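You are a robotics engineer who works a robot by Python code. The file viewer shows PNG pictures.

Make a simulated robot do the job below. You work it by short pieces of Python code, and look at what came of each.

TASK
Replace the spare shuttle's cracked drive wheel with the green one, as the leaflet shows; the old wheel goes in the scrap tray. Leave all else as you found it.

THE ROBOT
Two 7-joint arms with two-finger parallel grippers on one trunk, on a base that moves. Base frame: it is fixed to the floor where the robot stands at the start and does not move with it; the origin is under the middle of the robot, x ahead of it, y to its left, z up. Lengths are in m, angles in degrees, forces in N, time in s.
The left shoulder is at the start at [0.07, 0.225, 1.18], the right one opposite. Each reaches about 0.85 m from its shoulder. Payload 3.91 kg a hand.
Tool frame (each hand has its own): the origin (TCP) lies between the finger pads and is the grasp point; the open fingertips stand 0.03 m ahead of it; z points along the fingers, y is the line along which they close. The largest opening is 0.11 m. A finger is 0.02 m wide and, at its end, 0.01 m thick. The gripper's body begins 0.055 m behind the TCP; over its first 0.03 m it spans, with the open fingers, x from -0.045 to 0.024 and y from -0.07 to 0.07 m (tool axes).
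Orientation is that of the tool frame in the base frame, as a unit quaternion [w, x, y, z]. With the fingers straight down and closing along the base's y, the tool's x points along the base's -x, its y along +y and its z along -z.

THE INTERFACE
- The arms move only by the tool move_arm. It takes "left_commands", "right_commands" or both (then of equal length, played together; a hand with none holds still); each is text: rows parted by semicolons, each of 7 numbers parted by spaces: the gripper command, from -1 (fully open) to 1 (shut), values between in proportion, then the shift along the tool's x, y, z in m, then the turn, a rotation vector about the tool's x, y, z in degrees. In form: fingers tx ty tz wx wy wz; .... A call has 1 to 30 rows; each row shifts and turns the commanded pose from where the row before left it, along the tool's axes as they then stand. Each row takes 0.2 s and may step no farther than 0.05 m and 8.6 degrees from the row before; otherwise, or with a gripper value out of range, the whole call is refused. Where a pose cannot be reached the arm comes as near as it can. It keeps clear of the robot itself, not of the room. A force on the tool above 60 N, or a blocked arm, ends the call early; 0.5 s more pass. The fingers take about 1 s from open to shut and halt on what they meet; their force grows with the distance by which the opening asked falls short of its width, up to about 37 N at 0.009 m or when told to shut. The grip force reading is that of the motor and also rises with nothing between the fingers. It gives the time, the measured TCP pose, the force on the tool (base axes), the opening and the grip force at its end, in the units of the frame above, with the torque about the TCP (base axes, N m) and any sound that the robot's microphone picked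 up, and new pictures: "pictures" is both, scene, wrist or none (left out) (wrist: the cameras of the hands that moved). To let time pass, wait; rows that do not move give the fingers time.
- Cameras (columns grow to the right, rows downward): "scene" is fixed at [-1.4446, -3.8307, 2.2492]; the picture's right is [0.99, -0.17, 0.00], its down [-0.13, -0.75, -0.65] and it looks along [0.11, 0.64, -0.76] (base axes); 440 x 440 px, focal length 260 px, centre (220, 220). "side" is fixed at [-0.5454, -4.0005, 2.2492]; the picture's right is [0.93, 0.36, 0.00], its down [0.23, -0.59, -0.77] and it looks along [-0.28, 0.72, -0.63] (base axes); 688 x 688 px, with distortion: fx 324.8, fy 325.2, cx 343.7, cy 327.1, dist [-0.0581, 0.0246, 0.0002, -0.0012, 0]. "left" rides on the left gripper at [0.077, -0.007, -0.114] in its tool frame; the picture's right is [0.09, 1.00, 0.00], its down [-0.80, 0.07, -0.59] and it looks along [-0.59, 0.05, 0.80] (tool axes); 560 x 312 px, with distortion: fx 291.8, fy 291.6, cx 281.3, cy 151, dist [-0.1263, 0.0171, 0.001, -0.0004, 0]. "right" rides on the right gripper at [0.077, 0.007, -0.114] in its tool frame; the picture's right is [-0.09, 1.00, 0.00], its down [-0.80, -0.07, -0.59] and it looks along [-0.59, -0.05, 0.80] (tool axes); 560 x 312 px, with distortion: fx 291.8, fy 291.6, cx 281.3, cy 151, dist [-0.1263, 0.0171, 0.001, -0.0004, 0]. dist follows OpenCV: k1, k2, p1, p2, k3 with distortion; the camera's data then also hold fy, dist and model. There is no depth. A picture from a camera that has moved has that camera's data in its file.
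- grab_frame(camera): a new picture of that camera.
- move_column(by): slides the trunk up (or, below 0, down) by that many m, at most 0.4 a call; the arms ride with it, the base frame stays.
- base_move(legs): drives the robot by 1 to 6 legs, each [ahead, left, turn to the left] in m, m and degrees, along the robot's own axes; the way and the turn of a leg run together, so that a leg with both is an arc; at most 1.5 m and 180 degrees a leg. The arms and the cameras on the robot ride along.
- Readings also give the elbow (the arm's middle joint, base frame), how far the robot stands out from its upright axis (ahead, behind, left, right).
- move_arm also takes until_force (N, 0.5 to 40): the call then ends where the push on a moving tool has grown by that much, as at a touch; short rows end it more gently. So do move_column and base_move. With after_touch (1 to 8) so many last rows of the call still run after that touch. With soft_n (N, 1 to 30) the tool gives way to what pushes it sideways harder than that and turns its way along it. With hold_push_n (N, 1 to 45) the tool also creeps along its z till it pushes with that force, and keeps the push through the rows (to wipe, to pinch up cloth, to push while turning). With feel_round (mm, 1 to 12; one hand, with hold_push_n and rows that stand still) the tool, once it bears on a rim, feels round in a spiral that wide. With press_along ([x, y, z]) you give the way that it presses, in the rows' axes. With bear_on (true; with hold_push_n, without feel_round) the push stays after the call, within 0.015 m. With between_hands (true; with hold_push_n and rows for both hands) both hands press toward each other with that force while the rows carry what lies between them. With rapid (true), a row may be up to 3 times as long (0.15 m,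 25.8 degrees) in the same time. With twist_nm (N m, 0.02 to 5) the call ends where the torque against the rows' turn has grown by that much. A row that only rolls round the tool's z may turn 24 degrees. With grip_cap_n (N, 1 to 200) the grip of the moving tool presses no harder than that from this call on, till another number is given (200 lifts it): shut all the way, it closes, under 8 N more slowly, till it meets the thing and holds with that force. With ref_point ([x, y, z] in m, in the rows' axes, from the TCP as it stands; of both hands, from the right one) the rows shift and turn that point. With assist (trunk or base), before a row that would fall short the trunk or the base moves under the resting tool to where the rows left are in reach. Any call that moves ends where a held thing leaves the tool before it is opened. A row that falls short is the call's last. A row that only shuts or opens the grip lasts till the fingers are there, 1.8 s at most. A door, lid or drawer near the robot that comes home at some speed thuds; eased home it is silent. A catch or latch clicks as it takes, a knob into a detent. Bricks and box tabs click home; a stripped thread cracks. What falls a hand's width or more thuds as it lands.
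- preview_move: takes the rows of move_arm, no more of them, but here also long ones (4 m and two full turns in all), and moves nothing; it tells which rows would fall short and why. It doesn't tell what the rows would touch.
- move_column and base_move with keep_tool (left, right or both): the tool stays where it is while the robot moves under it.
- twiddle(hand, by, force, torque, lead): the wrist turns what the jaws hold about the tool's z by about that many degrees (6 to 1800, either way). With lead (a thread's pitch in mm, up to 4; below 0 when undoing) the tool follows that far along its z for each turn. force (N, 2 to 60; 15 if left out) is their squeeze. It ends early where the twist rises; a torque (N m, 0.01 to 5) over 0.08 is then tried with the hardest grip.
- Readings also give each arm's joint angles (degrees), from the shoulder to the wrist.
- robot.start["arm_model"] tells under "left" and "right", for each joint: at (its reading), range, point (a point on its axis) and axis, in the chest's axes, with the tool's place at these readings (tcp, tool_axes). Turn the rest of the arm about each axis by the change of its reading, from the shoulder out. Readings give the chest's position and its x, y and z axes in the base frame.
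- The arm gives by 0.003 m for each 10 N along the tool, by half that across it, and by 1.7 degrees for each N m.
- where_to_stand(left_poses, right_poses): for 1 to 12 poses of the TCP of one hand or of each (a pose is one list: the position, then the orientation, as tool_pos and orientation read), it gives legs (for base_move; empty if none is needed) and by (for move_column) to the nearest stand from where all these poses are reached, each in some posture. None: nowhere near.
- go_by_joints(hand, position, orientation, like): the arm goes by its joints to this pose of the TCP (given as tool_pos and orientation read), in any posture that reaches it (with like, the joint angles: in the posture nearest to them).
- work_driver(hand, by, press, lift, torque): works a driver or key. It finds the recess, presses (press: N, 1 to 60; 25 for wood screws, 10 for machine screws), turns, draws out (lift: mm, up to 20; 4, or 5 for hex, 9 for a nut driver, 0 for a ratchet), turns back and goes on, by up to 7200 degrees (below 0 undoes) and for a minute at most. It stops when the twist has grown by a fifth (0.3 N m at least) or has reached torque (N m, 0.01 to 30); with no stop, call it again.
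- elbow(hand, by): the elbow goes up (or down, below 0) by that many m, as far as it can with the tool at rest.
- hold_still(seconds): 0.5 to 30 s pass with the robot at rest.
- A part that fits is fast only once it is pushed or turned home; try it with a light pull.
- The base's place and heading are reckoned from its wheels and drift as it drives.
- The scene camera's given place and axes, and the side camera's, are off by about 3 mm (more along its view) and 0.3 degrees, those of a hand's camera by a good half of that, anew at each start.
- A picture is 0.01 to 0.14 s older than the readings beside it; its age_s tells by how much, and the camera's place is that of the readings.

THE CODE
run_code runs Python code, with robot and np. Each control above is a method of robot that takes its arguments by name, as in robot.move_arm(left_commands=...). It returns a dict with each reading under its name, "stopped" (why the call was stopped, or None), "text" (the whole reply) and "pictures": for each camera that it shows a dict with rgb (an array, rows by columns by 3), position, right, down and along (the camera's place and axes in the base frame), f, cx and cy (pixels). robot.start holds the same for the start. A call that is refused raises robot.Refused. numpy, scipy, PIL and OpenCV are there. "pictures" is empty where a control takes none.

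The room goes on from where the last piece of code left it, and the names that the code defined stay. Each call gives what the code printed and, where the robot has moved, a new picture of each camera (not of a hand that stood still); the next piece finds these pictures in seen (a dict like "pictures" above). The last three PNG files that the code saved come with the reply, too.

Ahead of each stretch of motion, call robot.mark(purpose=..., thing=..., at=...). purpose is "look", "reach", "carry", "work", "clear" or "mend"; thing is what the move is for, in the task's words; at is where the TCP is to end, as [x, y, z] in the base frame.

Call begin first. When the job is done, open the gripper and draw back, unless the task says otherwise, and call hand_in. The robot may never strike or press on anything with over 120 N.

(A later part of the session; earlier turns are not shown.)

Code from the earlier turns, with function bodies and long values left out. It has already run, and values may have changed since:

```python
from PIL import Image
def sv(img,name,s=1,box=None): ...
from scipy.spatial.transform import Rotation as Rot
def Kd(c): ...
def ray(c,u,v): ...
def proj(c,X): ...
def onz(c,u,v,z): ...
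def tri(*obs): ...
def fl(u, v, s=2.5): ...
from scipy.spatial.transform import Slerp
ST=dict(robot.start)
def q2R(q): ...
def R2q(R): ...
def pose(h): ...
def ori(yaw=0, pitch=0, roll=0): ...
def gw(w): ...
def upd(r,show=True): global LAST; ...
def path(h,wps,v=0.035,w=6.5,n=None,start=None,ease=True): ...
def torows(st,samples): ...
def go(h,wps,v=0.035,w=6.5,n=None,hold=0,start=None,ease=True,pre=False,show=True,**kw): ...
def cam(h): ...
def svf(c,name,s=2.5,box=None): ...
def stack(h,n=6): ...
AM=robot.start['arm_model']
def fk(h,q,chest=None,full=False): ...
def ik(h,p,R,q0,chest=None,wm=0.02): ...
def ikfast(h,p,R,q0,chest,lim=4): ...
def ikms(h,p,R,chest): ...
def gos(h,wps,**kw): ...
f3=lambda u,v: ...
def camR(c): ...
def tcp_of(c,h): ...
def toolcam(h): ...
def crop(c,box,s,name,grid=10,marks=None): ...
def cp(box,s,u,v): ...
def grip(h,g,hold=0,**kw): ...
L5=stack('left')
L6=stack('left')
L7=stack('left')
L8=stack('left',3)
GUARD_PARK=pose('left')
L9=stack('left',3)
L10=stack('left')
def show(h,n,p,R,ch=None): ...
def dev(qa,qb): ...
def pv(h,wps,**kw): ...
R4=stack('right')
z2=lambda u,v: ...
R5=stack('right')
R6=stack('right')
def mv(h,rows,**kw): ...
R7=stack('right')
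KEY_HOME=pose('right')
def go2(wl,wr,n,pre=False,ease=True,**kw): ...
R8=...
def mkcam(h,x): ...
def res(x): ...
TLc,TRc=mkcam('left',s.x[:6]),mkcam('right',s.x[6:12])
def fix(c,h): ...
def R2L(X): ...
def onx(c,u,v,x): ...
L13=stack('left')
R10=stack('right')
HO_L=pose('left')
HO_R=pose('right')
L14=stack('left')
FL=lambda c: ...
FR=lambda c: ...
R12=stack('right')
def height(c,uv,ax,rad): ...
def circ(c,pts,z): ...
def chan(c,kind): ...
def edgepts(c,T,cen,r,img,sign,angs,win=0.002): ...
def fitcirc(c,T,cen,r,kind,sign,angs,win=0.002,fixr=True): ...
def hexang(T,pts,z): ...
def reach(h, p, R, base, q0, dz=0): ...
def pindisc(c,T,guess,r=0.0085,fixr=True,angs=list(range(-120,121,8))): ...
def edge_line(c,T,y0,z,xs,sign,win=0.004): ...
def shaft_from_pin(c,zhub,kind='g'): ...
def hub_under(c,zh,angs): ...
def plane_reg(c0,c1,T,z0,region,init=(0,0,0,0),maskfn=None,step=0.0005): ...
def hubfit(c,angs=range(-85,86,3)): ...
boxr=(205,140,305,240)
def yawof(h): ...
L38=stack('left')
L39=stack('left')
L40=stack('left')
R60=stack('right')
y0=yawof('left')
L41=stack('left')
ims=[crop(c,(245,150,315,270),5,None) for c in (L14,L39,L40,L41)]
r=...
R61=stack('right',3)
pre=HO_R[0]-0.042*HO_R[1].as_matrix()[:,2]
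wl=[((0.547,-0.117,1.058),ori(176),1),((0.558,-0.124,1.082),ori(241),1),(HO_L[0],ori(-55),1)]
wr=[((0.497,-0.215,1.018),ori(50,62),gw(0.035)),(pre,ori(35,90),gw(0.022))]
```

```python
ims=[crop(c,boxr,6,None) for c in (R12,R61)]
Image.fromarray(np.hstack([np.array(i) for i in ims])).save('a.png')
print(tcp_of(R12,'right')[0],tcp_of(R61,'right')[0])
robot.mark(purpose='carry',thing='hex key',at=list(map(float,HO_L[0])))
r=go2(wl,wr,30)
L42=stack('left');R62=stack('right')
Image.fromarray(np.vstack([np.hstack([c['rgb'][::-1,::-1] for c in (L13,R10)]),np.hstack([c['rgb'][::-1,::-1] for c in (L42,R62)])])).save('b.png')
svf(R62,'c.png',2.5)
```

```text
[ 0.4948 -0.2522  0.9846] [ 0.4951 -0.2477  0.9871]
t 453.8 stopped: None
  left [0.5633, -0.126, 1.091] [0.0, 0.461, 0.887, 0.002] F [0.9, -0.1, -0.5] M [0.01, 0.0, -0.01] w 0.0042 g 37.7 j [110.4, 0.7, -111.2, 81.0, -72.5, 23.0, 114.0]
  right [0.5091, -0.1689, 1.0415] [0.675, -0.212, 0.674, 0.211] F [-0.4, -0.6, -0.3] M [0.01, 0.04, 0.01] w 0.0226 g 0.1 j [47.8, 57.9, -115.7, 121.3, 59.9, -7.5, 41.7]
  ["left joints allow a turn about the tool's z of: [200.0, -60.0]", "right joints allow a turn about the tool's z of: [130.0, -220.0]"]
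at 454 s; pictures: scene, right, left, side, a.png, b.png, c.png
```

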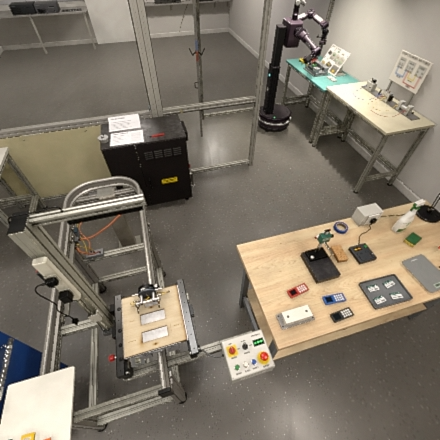

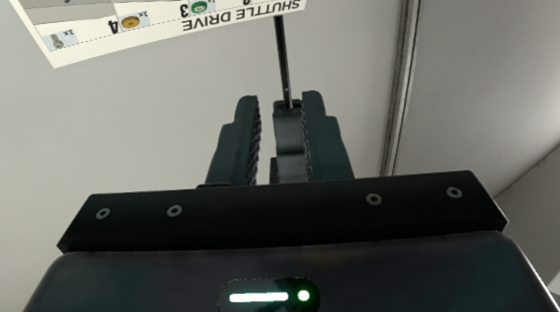

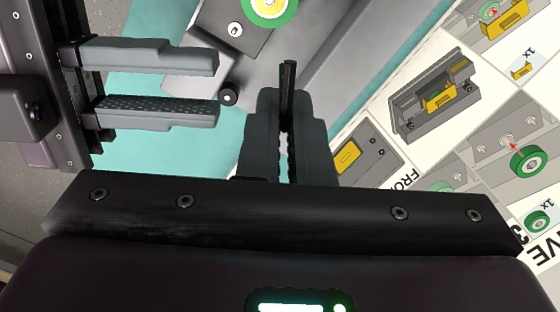

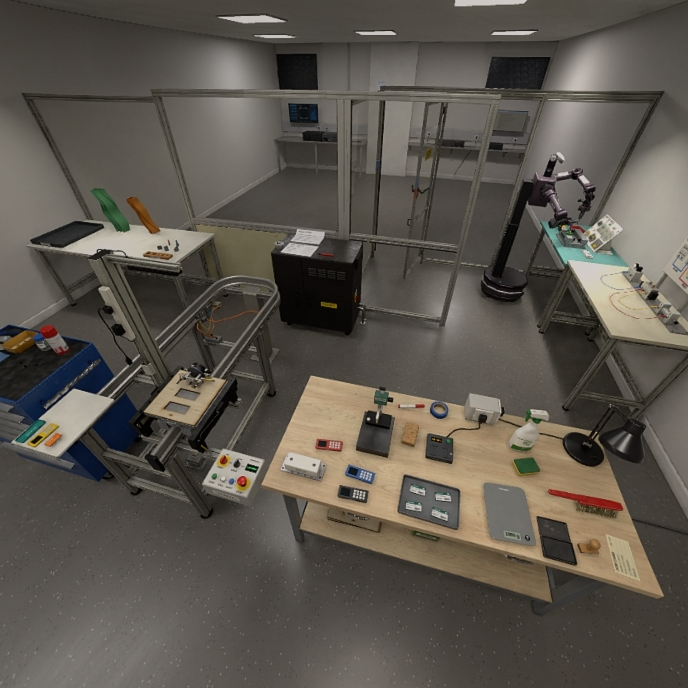

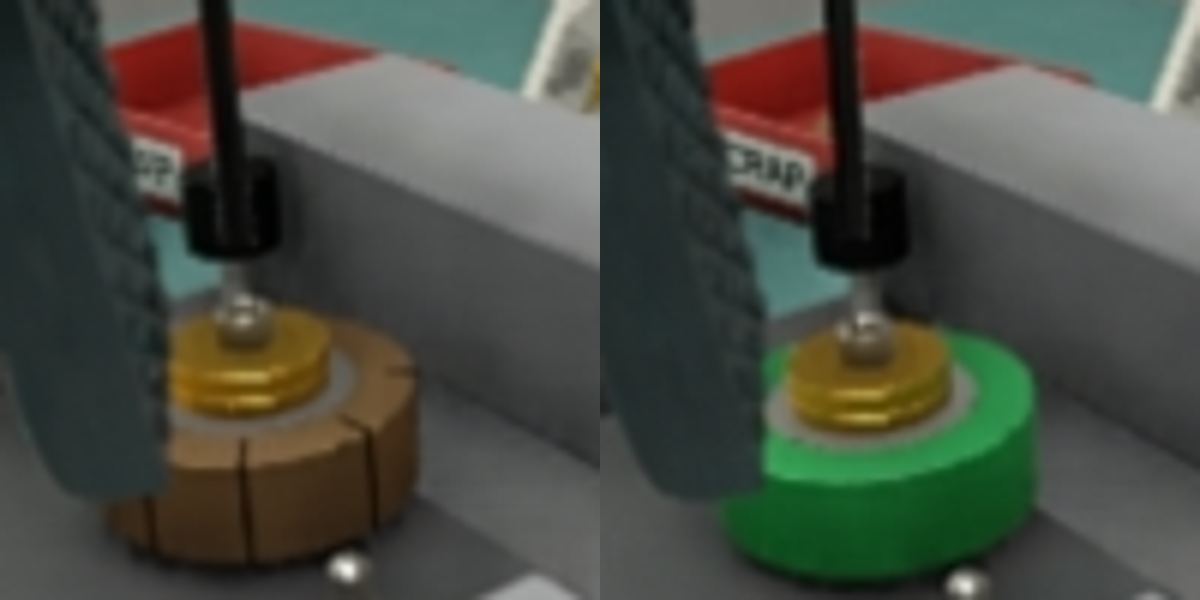

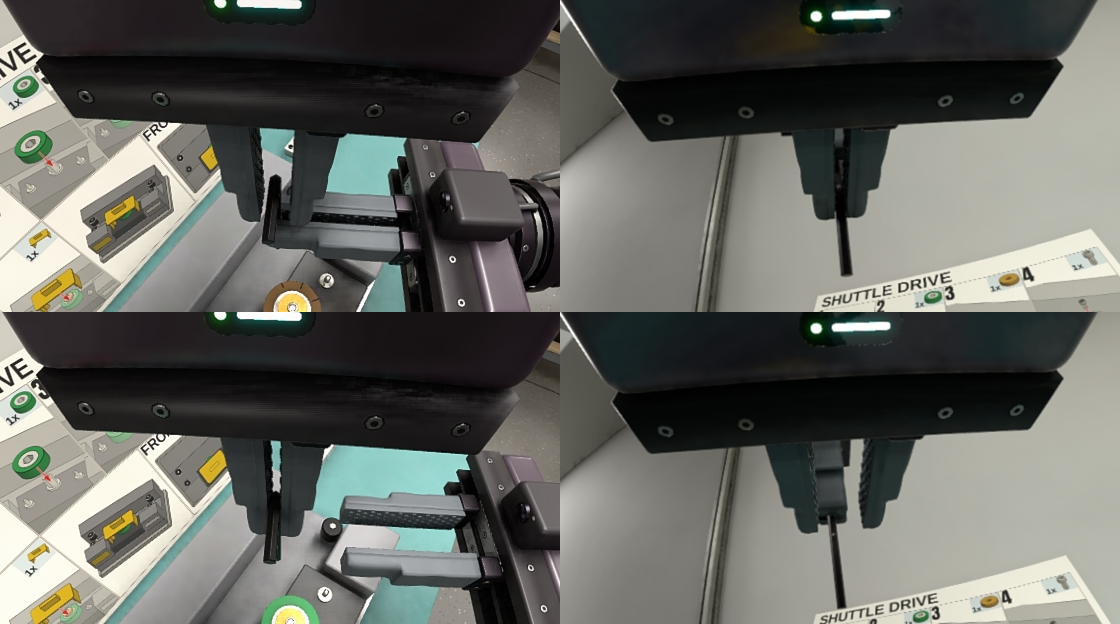

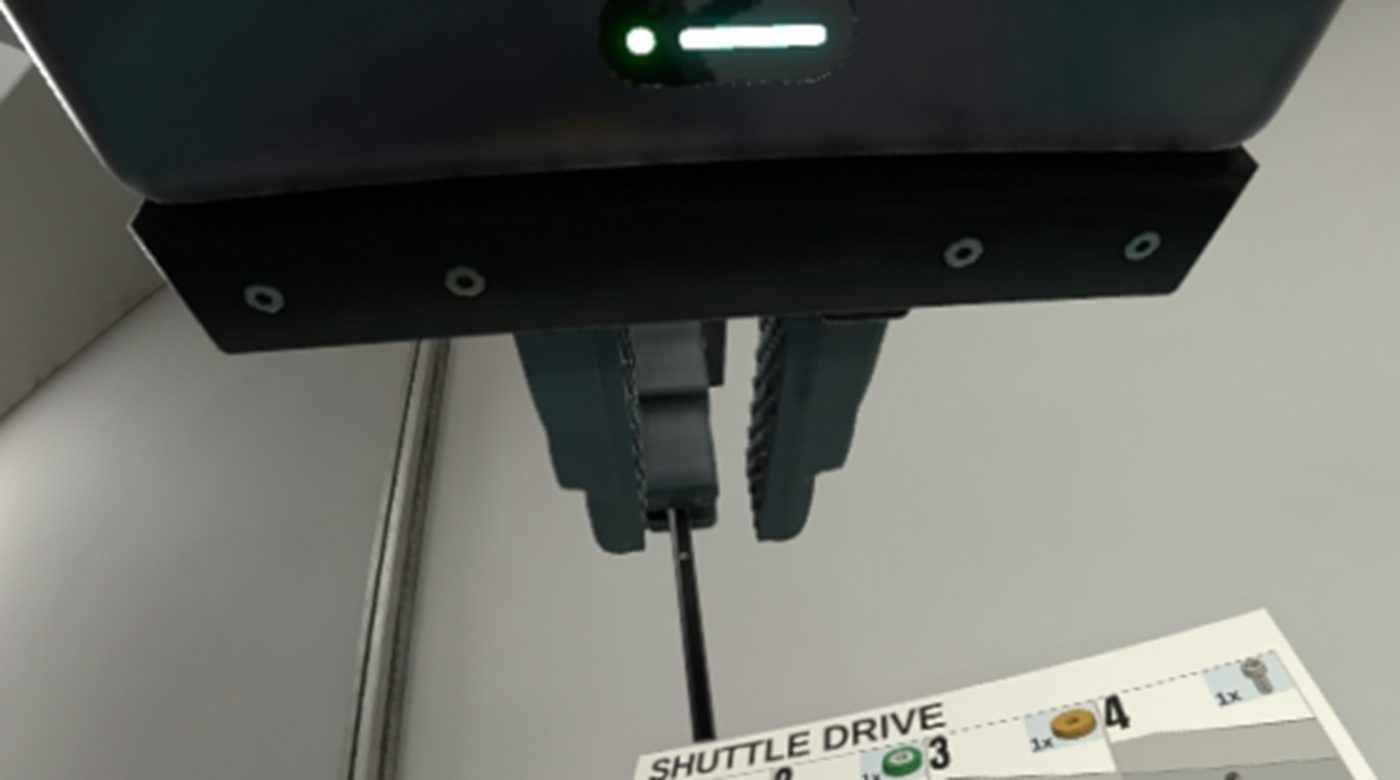

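```python
pl,Rl=pose('left');pr,Rr=pose('right')
print('left TCP in right frame',Rr.inv().apply(pl-pr),'tip',Rr.inv().apply(pl+Rl.apply([0,0,0.092])-pr))
print('as at first hand-over',HO_R[1].inv().apply(HO_L[0]-HO_R[0]))
zk=Rr.inv().apply(pl-pr)[2]
for u,v in [(678,515),(690,625),(703,740)]:
    print(onz(TRc,*fl(u,v,2.5),zk))
# R10 reference
crop(R10,(250,180,320,290),6,'a.png');crop(R62,(245,190,315,305),6,'b.png');crop(L42,(245,170,400,285),6,'c.png')
print(onz(TRc,*fl(846-560,274,1),0.0224))
```

```text
left TCP in right frame [-0.0494  0.0042  0.069 ] tip [0.0426 0.0045 0.0693]
as at first hand-over [-0.0504  0.0006  0.0253]
[-0.0183  0.0038  0.069 ]
[0.0137 0.003  0.069 ]
[0.0425 0.0022 0.069 ]
[0.0416 0.0001 0.0224]
at 454 s; pictures: a.png, b.png, c.png
```

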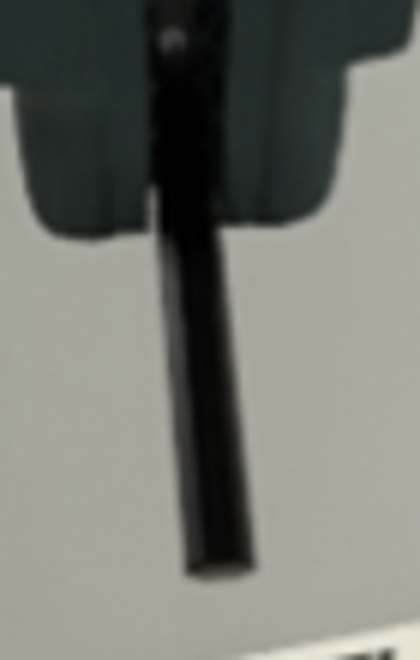

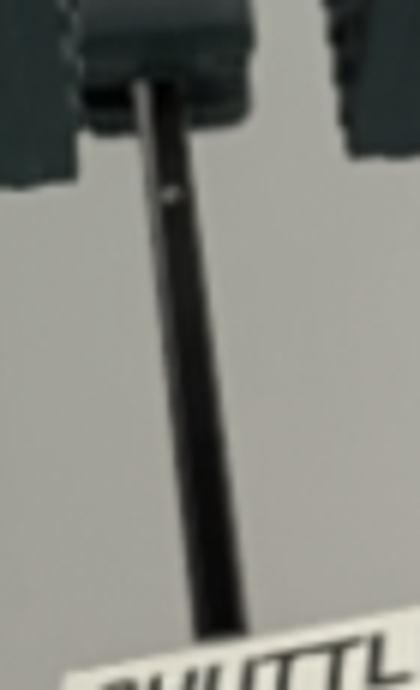

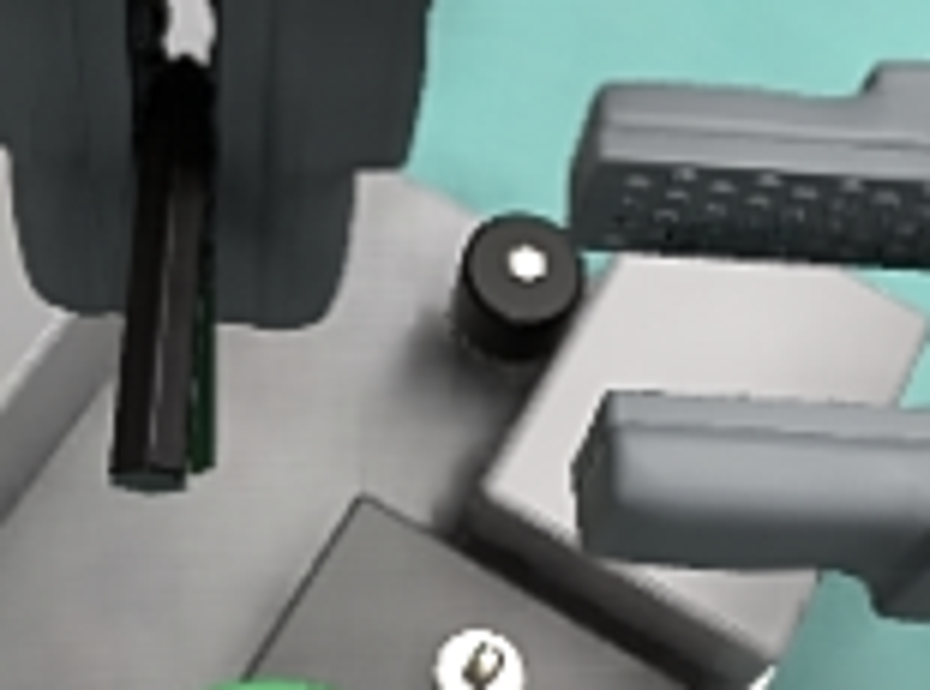

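```python
tgt=pr+Rr.apply([0.0005,0.0032,0.0445])
robot.mark(purpose='reach',thing='hex key',at=list(map(float,tgt)))
r=gos('right',[(tgt,Rr*Rot.from_euler('z',-1,degrees=True),gw(0.016))],n=6)
L43=stack('left');R63=stack('right')
Image.fromarray(np.hstack([np.array(crop(c,(245,170,360,285),6,None)) for c in (L13,L43)])).save('a.png')
Image.fromarray(np.hstack([np.array(crop(c,(250,170,320,290),6,None)) for c in (R10,R63)])).save('b.png')
pl,Rl=pose('left');pr,Rr=pose('right')
print('left TCP in right frame',Rr.inv().apply(pl-pr))
```

```text
t 455.8 stopped: None
  left [0.5633, -0.126, 1.091] [0.0, 0.461, 0.887, 0.002] F [0.1, -0.2, -0.8] M [-0.01, -0.01, 0.01] w 0.0042 g 37.1 j [110.4, 0.7, -111.2, 81.0, -72.5, 23.0, 114.1]
  right [0.5442, -0.1369, 1.0414] [0.677, -0.219, 0.672, 0.208] F [0.5, 0.3, 0.0] M [-0.02, -0.04, 0.01] w 0.0153 g 0.0 j [49.3, 51.4, -111.4, 115.8, 56.3, -12.2, 43.6]
  ["right joints allow a turn about the tool's z of: [130.0, -220.0]"]
left TCP in right frame [-0.0495 -0.0029  0.022 ]
at 456 s; pictures: scene, right, side, a.png, b.png
```

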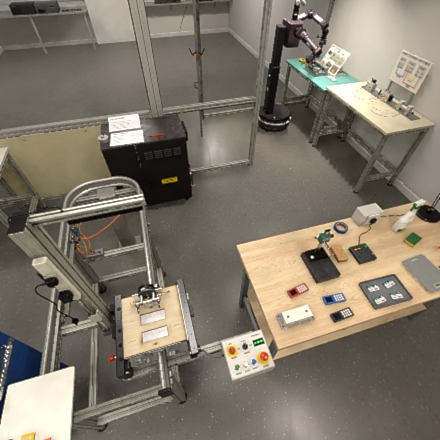

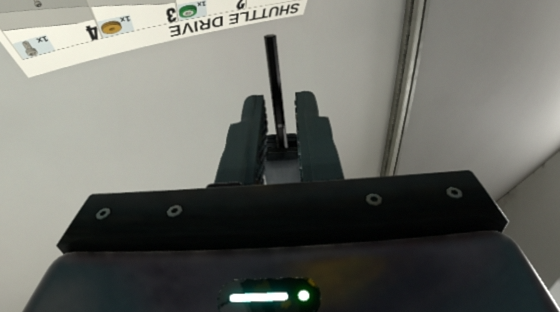

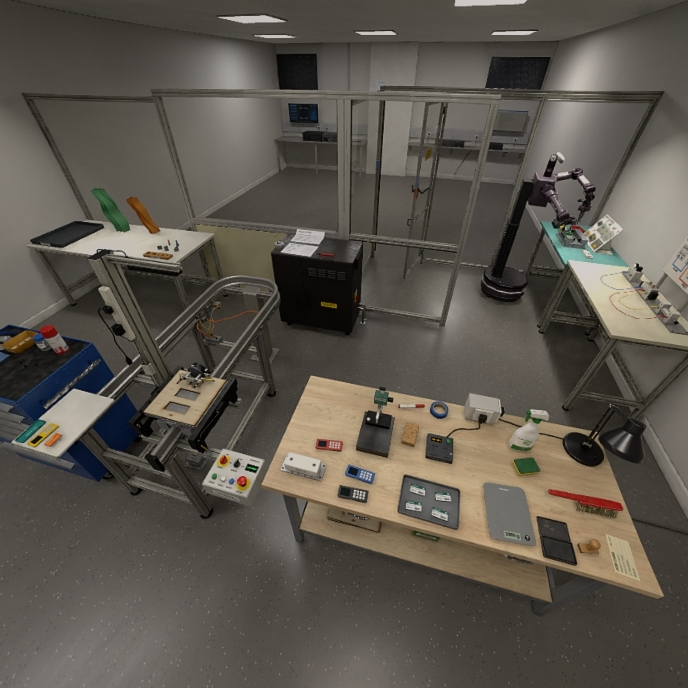

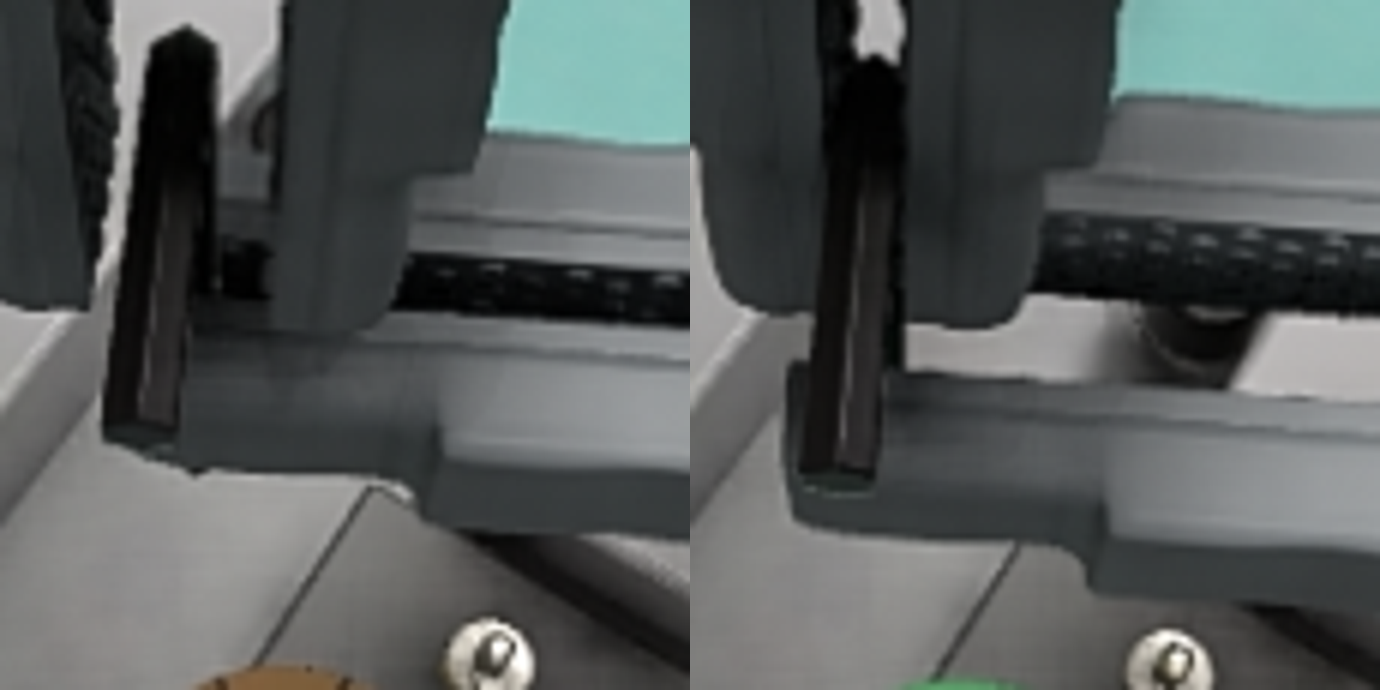

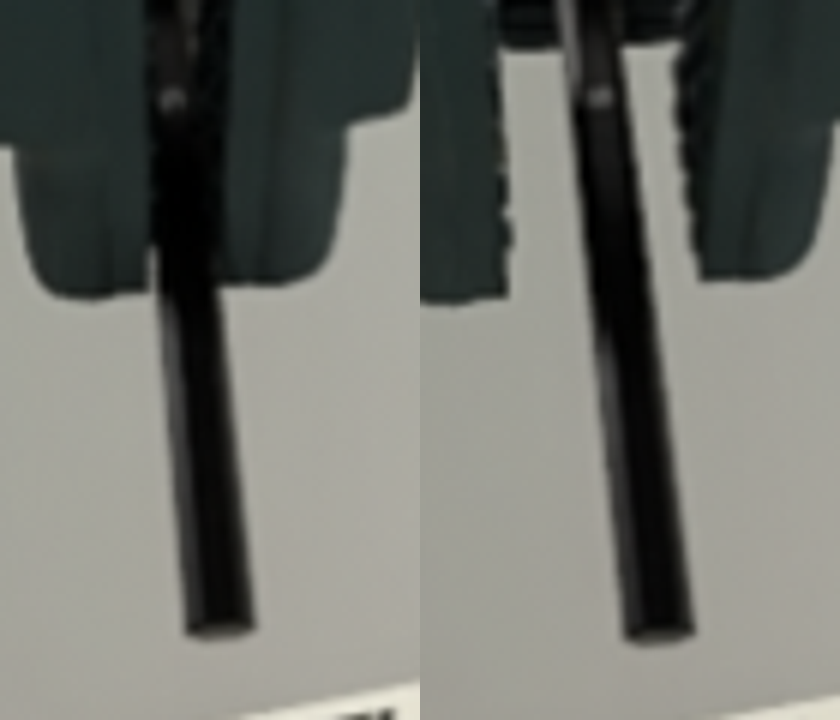

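```python
r=grip('right',1,hold=1,pictures='none')
assert 0.002<r['right_gripper_width']<0.0065 and r['right_grasp_force']>25
robot.mark(purpose='clear',thing='hex key',at=[0.5633,-0.126,1.136])
r=mv('left',[(gw(0.022),0,0,0,0,0,0)],pictures='none')
L44=cam('left');R64=cam('right')
r=mv('left',[(gw(0.024),0,0,-0.006),(gw(0.024),0,0,-0.012),(gw(0.026),0,0,-0.014),(gw(0.028),0,0,-0.013)])
L45=stack('left');R65=stack('right')
Image.fromarray(np.hstack([np.array(crop(c,(245,170,360,285),6,None)) for c in (L44,L45)])).save('a.png')
Image.fromarray(np.hstack([np.array(crop(c,(220,120,340,290),5,None)) for c in (R8,R65)])).save('b.png')
Image.fromarray(np.vstack([np.hstack([c['rgb'][::-1,::-1] for c in (R5,R6)]),np.hstack([c['rgb'][::-1,::-1] for c in (R7,R4)])])).save('c.png')
for c in (R4,R5,R6,R7): print(tcp_of(c,'right')[0])
```

```text
t 456.6 stopped: None
  left [0.5626, -0.1255, 1.0895] [-0.001, 0.462, 0.887, 0.001] F [-1.5, 0.2, -0.3] M [0.14, 0.15, 0.03] w 0.0042 g 36.8 j [110.4, 0.8, -111.1, 81.2, -72.6, 23.1, 114.1]
  right [0.5441, -0.1364, 1.0417] [0.677, -0.219, 0.672, 0.206] F [1.5, 0.3, 0.0] M [-0.12, -0.08, -0.05] w 0.0046 g 37.4 j [49.3, 51.4, -111.4, 115.9, 56.3, -12.4, 43.2]
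  ["right joints allow a turn about the tool's z of: [130.0, -220.0]"]
t 457.4 stopped: None
  left [0.563, -0.1259, 1.0899] [0.001, 0.461, 0.888, 0.001] F [-0.5, -0.4, 0.5] M [0.01, -0.01, -0.02] w 0.0226 g 0.1 j [110.4, 0.9, -111.1, 81.2, -72.5, 22.8, 114.2]
  right [0.5451, -0.1369, 1.0409] [0.676, -0.218, 0.672, 0.208] F [0.3, 0.2, -0.4] M [0.04, 0.0, 0.0] w 0.0046 g 37.5 j [49.2, 51.4, -111.4, 115.9, 56.3, -12.2, 43.5]
  ["left joints allow a turn about the tool's z of: [200.0, -60.0]"]
t 458.8 stopped: None
  left [0.563, -0.1247, 1.1348] [0.0, 0.461, 0.887, -0.001] F [-0.2, -0.1, 1.1] M [0.02, 0.01, -0.01] w 0.0311 g 0.1 j [118.4, 0.3, -113.4, 82.2, -70.7, 31.0, 115.4]
  right [0.5452, -0.1382, 1.0407] [0.677, -0.217, 0.673, 0.207] F [0.3, 0.3, -0.5] M [0.03, 0.0, -0.03] w 0.0046 g 37.2 j [49.2, 51.4, -111.4, 115.7, 56.3, -12.2, 43.7]
  ["left joints allow a turn about the tool's z of: [190.0, -60.0]"]
[ 0.6639 -0.4146  0.9486]
[ 0.6758 -0.4226  0.8909]
[ 0.6772 -0.4198  0.8528]
[ 0.6763 -0.42    0.8522]
at 459 s; pictures: scene, right, left, side, a.png, b.png, c.png
```

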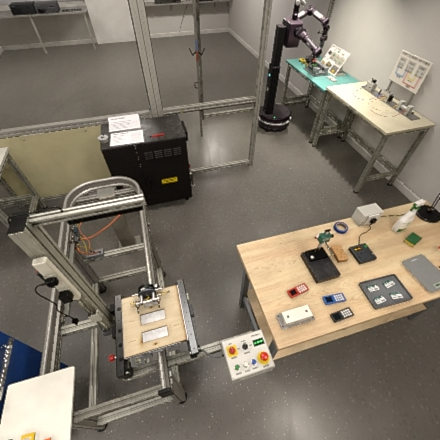

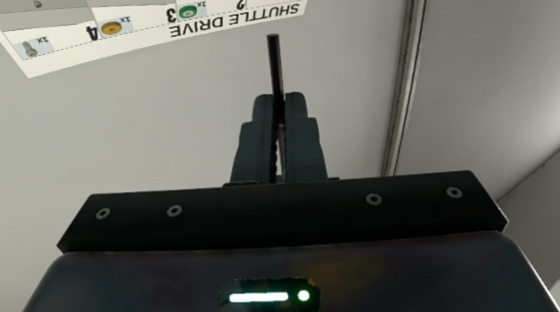

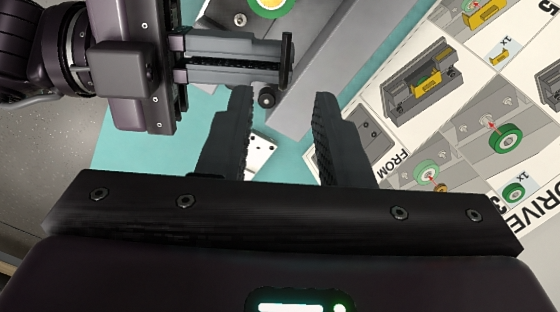

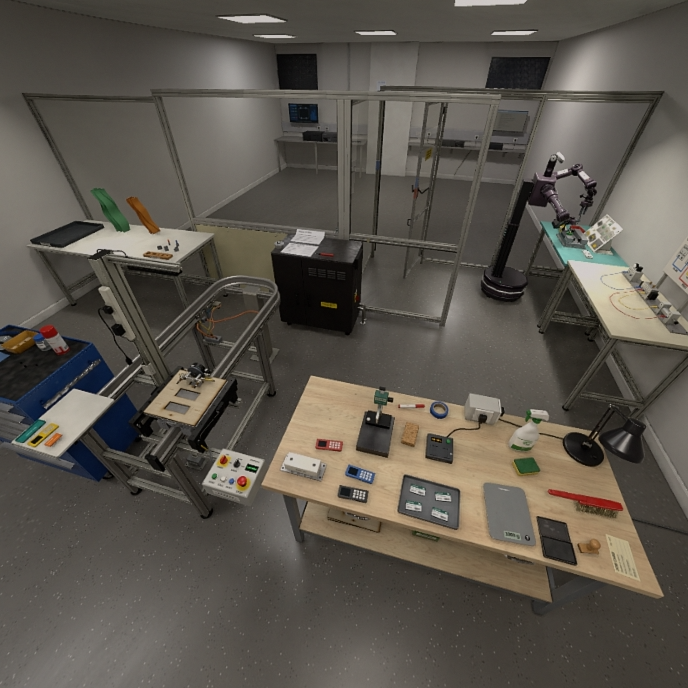

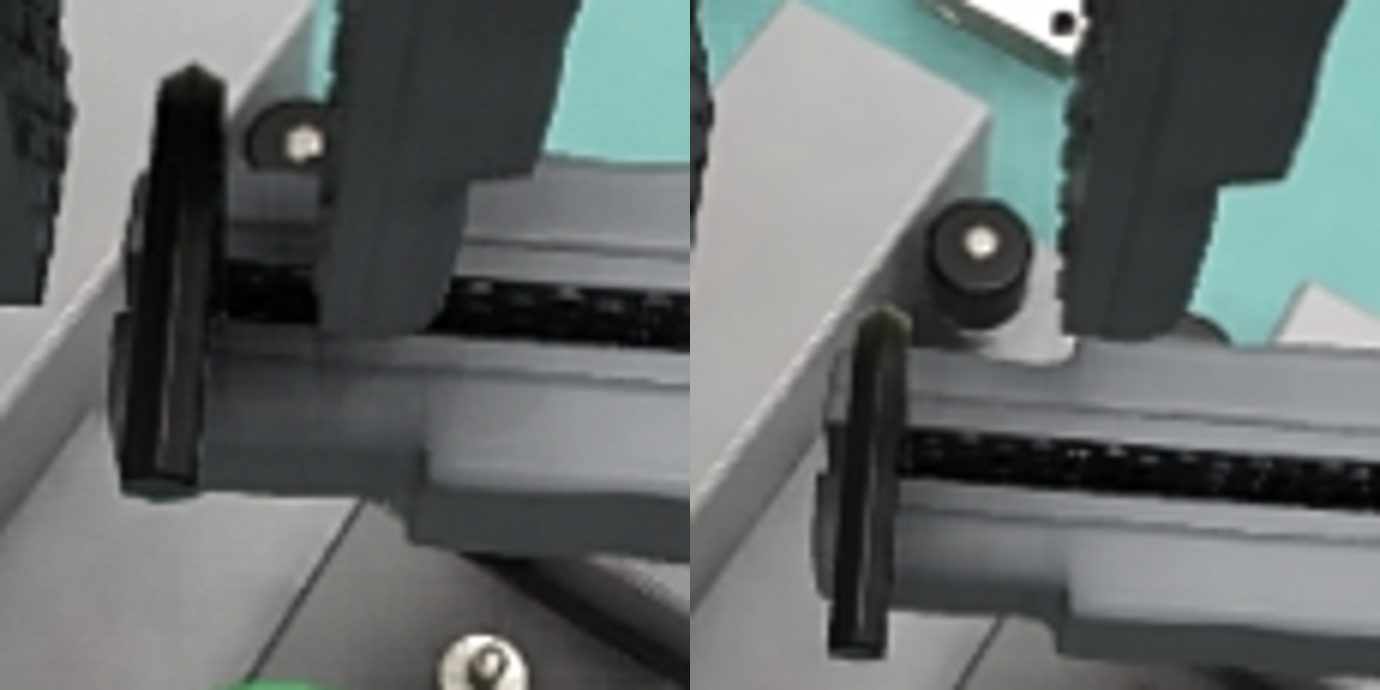

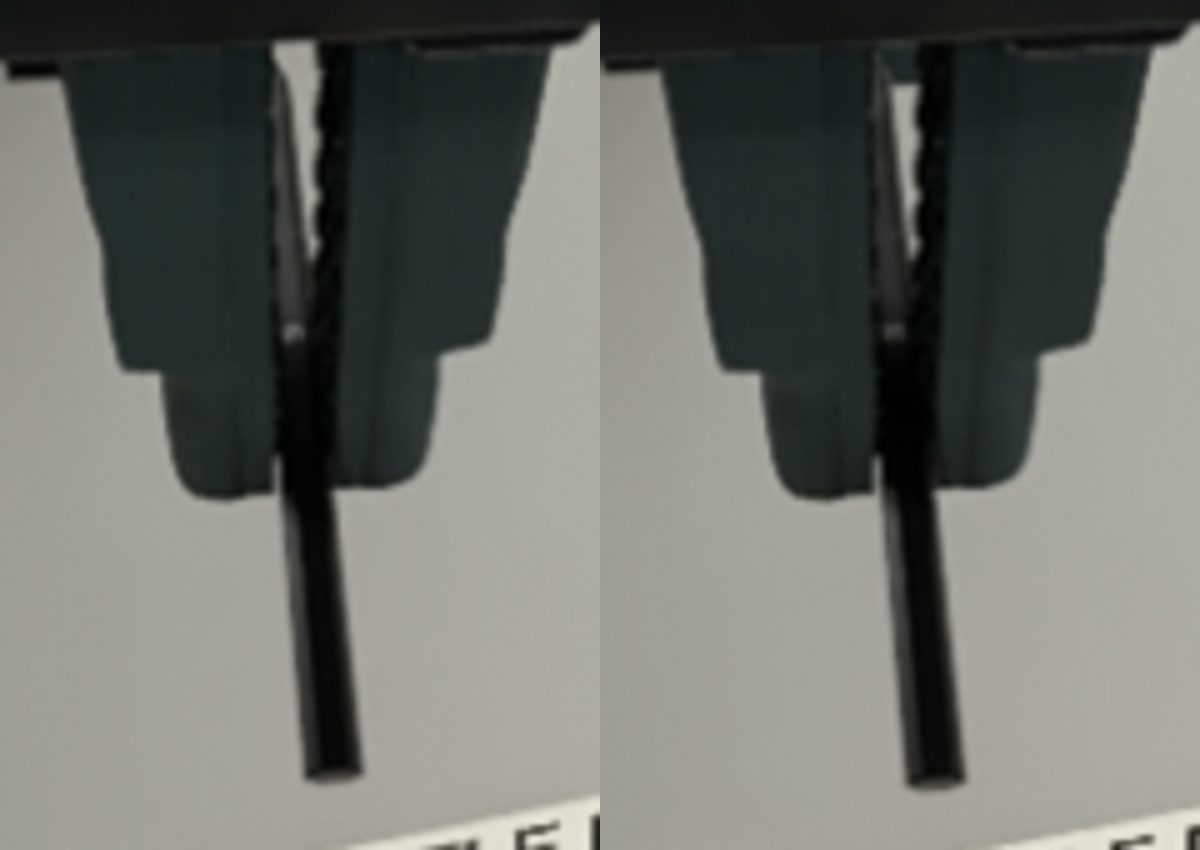

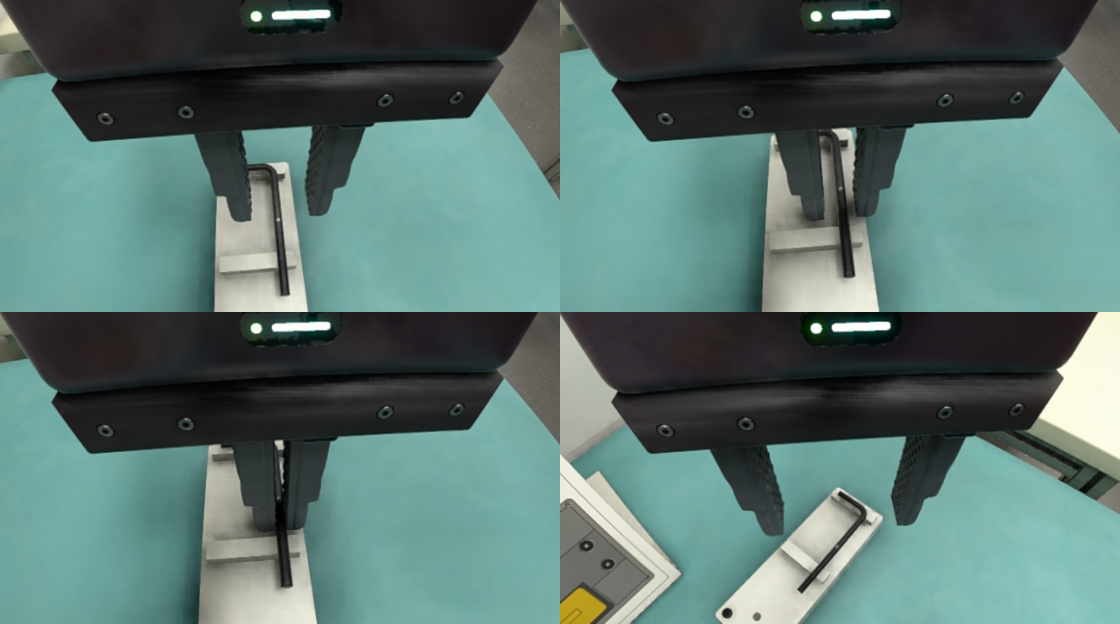

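```python
sl=Slerp([0,1],Rot.concatenate([ori(-83.7),ori(35,90)]))
KH=KEY_HOME[0]+np.array([0.002,0.003,0.0])
GP=GUARD_PARK[0]+np.array([0.0015,0.003,0])
wr=[((0.56,-0.26,1.045),sl(0.8),1),((0.625,-0.375,1.015),sl(0.38),1),(KH+[-0.008,0.002,0.085],sl(0.06),1),(KH+[0,0,0.038],ori(-83.7),1)]
wl=[((0.545,0.03,1.12),ori(-68),gw(0.032)),((0.528,0.21,1.03),ori(-80),gw(0.034)),(GP+[0,0,0.06],ori(-83.7),gw(0.034))]
go2(wl,wr,28,pre=True)
print(ST['left_elbow'],ST['right_elbow'],ST['chest position'])
for c in (L5,L6,L7,L8,L9,L10): print(tcp_of(c,'left')[0])
Image.fromarray(np.vstack([np.hstack([c['rgb'][::-1,::-1] for c in cc]) for cc in ((L5,L6),(L7,L8),(L9,L10))])).save('c.png')
```

```text
not moved: every row is in reach 6.069204560731167 0.022106528447497133
[0.41, 0.1233, 1.4591] [0.3013, -0.531, 1.1894] [0.0819, -0.0906, 1.3236]
[ 0.5229 -0.1162  0.948 ]
[ 0.5223 -0.1157  0.9493]
[ 0.5245 -0.1164  0.9722]
[0.5264 0.2626 0.904 ]
[0.5245 0.2623 0.8695]
[ 0.5182 -0.0434  1.0729]
at 459 s; pictures: scene, side, c.png
```

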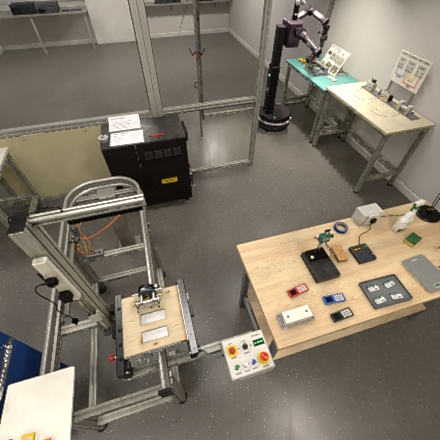

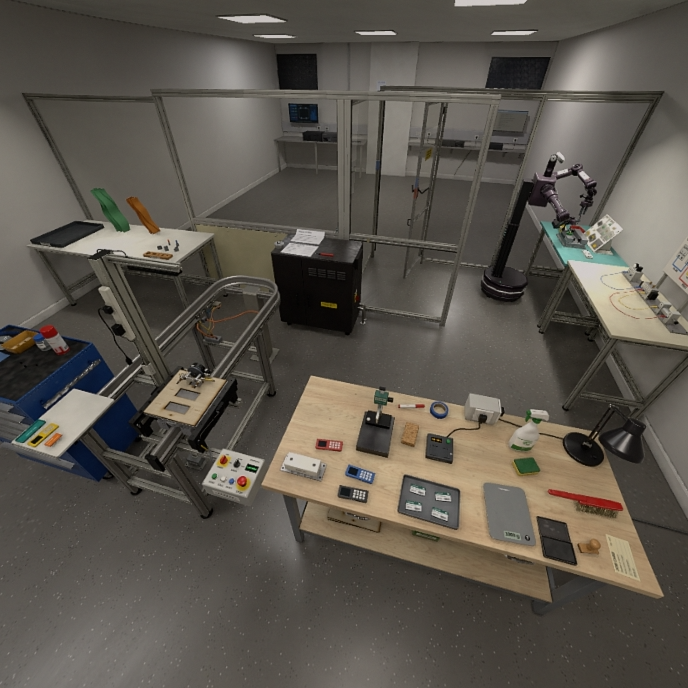

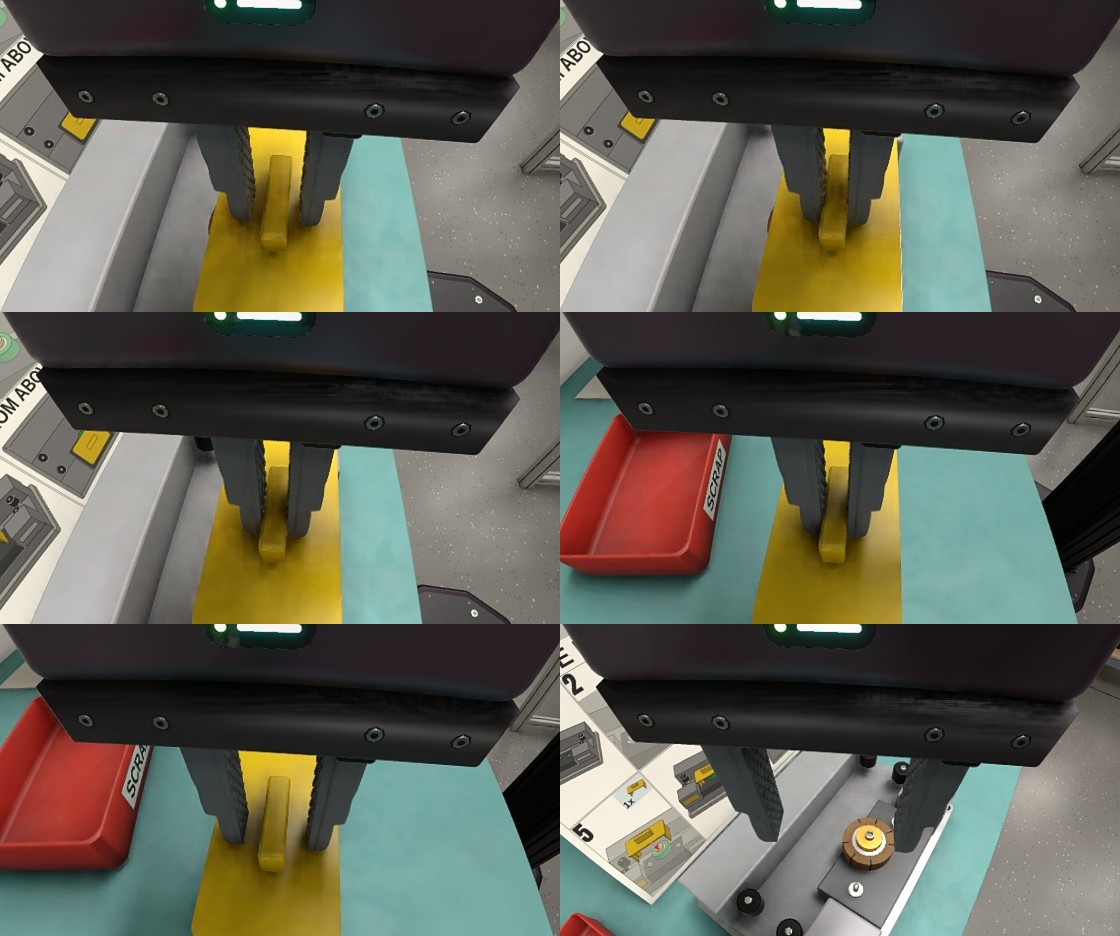

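```python
robot.mark(purpose='carry',thing='hex key',at=list(map(float,KH)))
r=go2(wl,wr,26)
print(r['left_elbow'],r['right_elbow'],r['chest position'])
L46=stack('left');R66=stack('right')
Image.fromarray(np.vstack([np.hstack([c['rgb'][::-1,::-1] for c in cc]) for cc in ((R5,R66),(L9,L46))])).save('c.png')
```

```text
not moved: right hand would fall short: row 21, 22 (row 21: joint 5, 7 at its end (1 is at the shoulder); short by 0.005 m and 3.0 degrees; another posture of the arm reaches the last pose; with assist the robot looks for a place from which the rows are in reach) 6.535286068719563 0.023798161693710716
Traceback (most recent call last):
  File "code110", line 3, in <module>
    print(r['left_elbow'],r['right_elbow'],r['chest position'])
          ~^^^^^^^^^^^^^^
TypeError: 'NoneType' object is not subscriptable
at 459 s; pictures: scene, side
```

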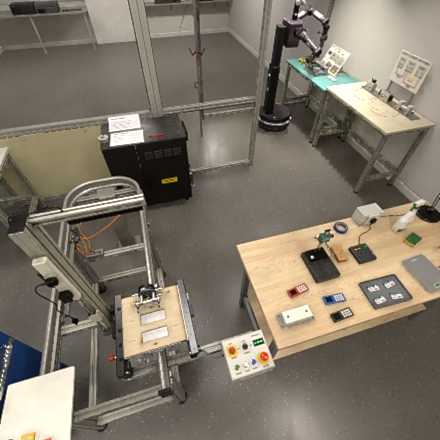

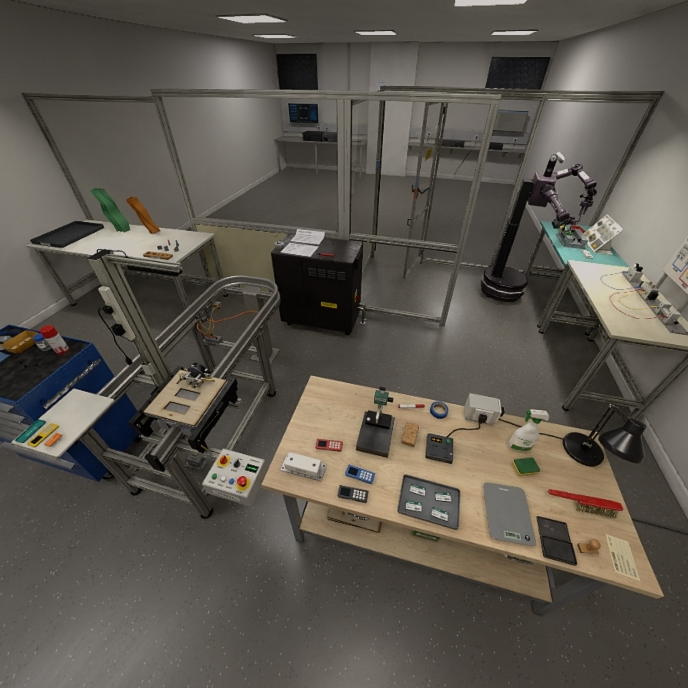

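```python
def tryp(wr,n):
    a=torows(*path('right',wr,n=n))
    a=a+['1 0 0 0.04 0 0 0']
    return robot.preview_move(right_commands=';'.join(a))['text']
for yawe in (-83.7,-80,-75):
  sl=Slerp([0,1],Rot.concatenate([ori(yawe),ori(35,90)]))
  for nm,w in {'A':[((0.56,-0.26,1.045),sl(0.8),1),((0.625,-0.375,1.015),sl(0.38),1),(KH+[-0.008,0.002,0.085],sl(0.06),1),(KH+[0,0,0.038],ori(yawe),1)],
             'B':[((0.56,-0.27,1.05),sl(0.8),1),((0.62,-0.38,1.02),sl(0.4),1),(KH+[0,0,0.038],ori(yawe),1)],
             'C':[((0.57,-0.26,1.04),sl(0.8),1),((0.65,-0.39,0.98),sl(0.4),1),(KH+[0,0,0.038],ori(yawe),1)]}.items():
    for n in (24,29): print(yawe,nm,n,tryp(w,n))
print(AM['right']['range'])
```

```text
-83.7 A 24 every row is in reach
-83.7 A 29 every row is in reach
-83.7 B 24 every row is in reach
-83.7 B 29 every row is in reach
-83.7 C 24 every row is in reach
-83.7 C 29 every row is in reach
-80 A 24 every row is in reach
-80 A 29 every row is in reach
-80 B 24 every row is in reach
-80 B 29 every row is in reach
-80 C 24 every row is in reach
-80 C 29 every row is in reach
-75 A 24 every row is in reach
-75 A 29 every row is in reach
-75 B 24 every row is in reach
-75 B 29 every row is in reach
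-75 C 24 every row is in reach
-75 C 29 every row is in reach
[[-66.0, 170.0], [-23.0, 147.0], [-147.0, 147.0], [2.0, 144.0], [-84.0, 84.0], [-115.0, 115.0], [-172.0, 172.0]]
at 459 s; pictures: scene, side
```

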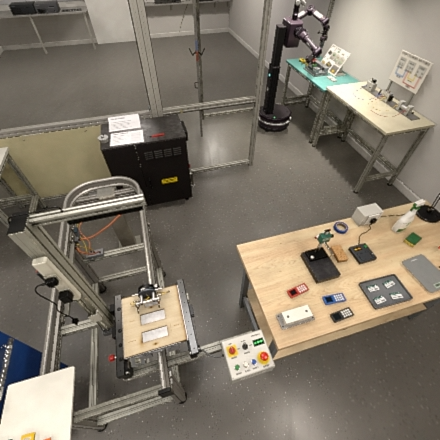

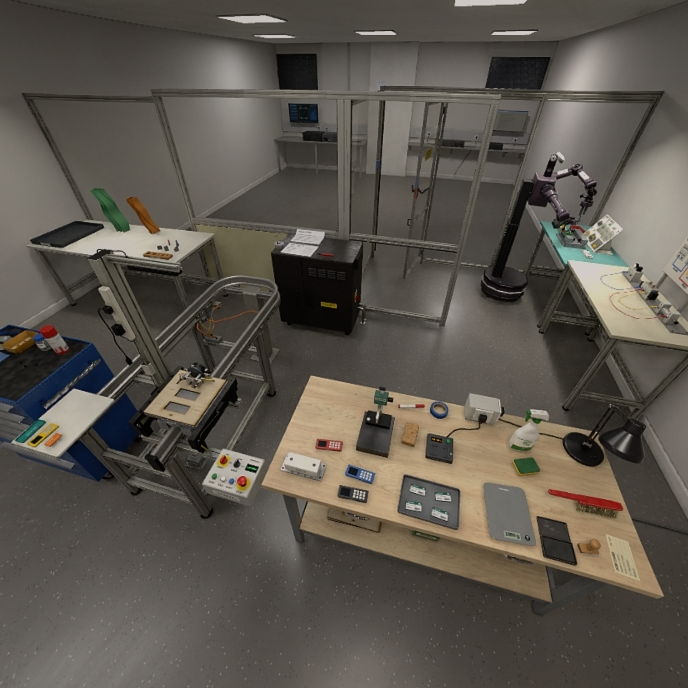

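```python
sl=Slerp([0,1],Rot.concatenate([ori(-83.7),ori(35,90)]))
wr=[((0.56,-0.27,1.05),sl(0.8),1),((0.62,-0.38,1.02),sl(0.4),1),(KH+[0,0,0.038],ori(-83.7),1)]
robot.mark(purpose='carry',thing='hex key',at=list(map(float,KH)))
r=go2(wl,wr,28)
if r:
    print(r['left_elbow'],r['right_elbow'],r['chest position'])
    L46=stack('left');R66=stack('right')
    Image.fromarray(np.vstack([np.hstack([c['rgb'][::-1,::-1] for c in cc]) for cc in ((R5,R66),(L9,L46))])).save('c.png')
```

```text
t 465.5 stopped: None
  left [0.526, 0.2611, 0.9314] [0.002, 0.666, 0.746, -0.001] F [-0.7, -0.1, -0.9] M [0.01, 0.0, 0.01] w 0.0333 g 0.1 j [95.5, 59.5, -122.8, 96.2, -61.5, -0.1, 41.3]
  right [0.6765, -0.4159, 0.8892] [0.0, 0.666, 0.746, -0.003] F [0.5, 0.1, -0.8] M [0.03, 0.01, 0.04] w 0.0046 g 37.0 j [56.6, 28.8, -43.0, 36.2, -79.8, -39.3, 165.9]
  ["left joints allow a turn about the tool's z of: [220.0, -130.0]", "right joints allow a turn about the tool's z of: [10.0, -360.0]"]
[0.3029, 0.3882, 1.333] [0.387, -0.4425, 1.1924] [0.0834, -0.0893, 1.3278]
at 466 s; pictures: scene, right, left, side, c.png
```

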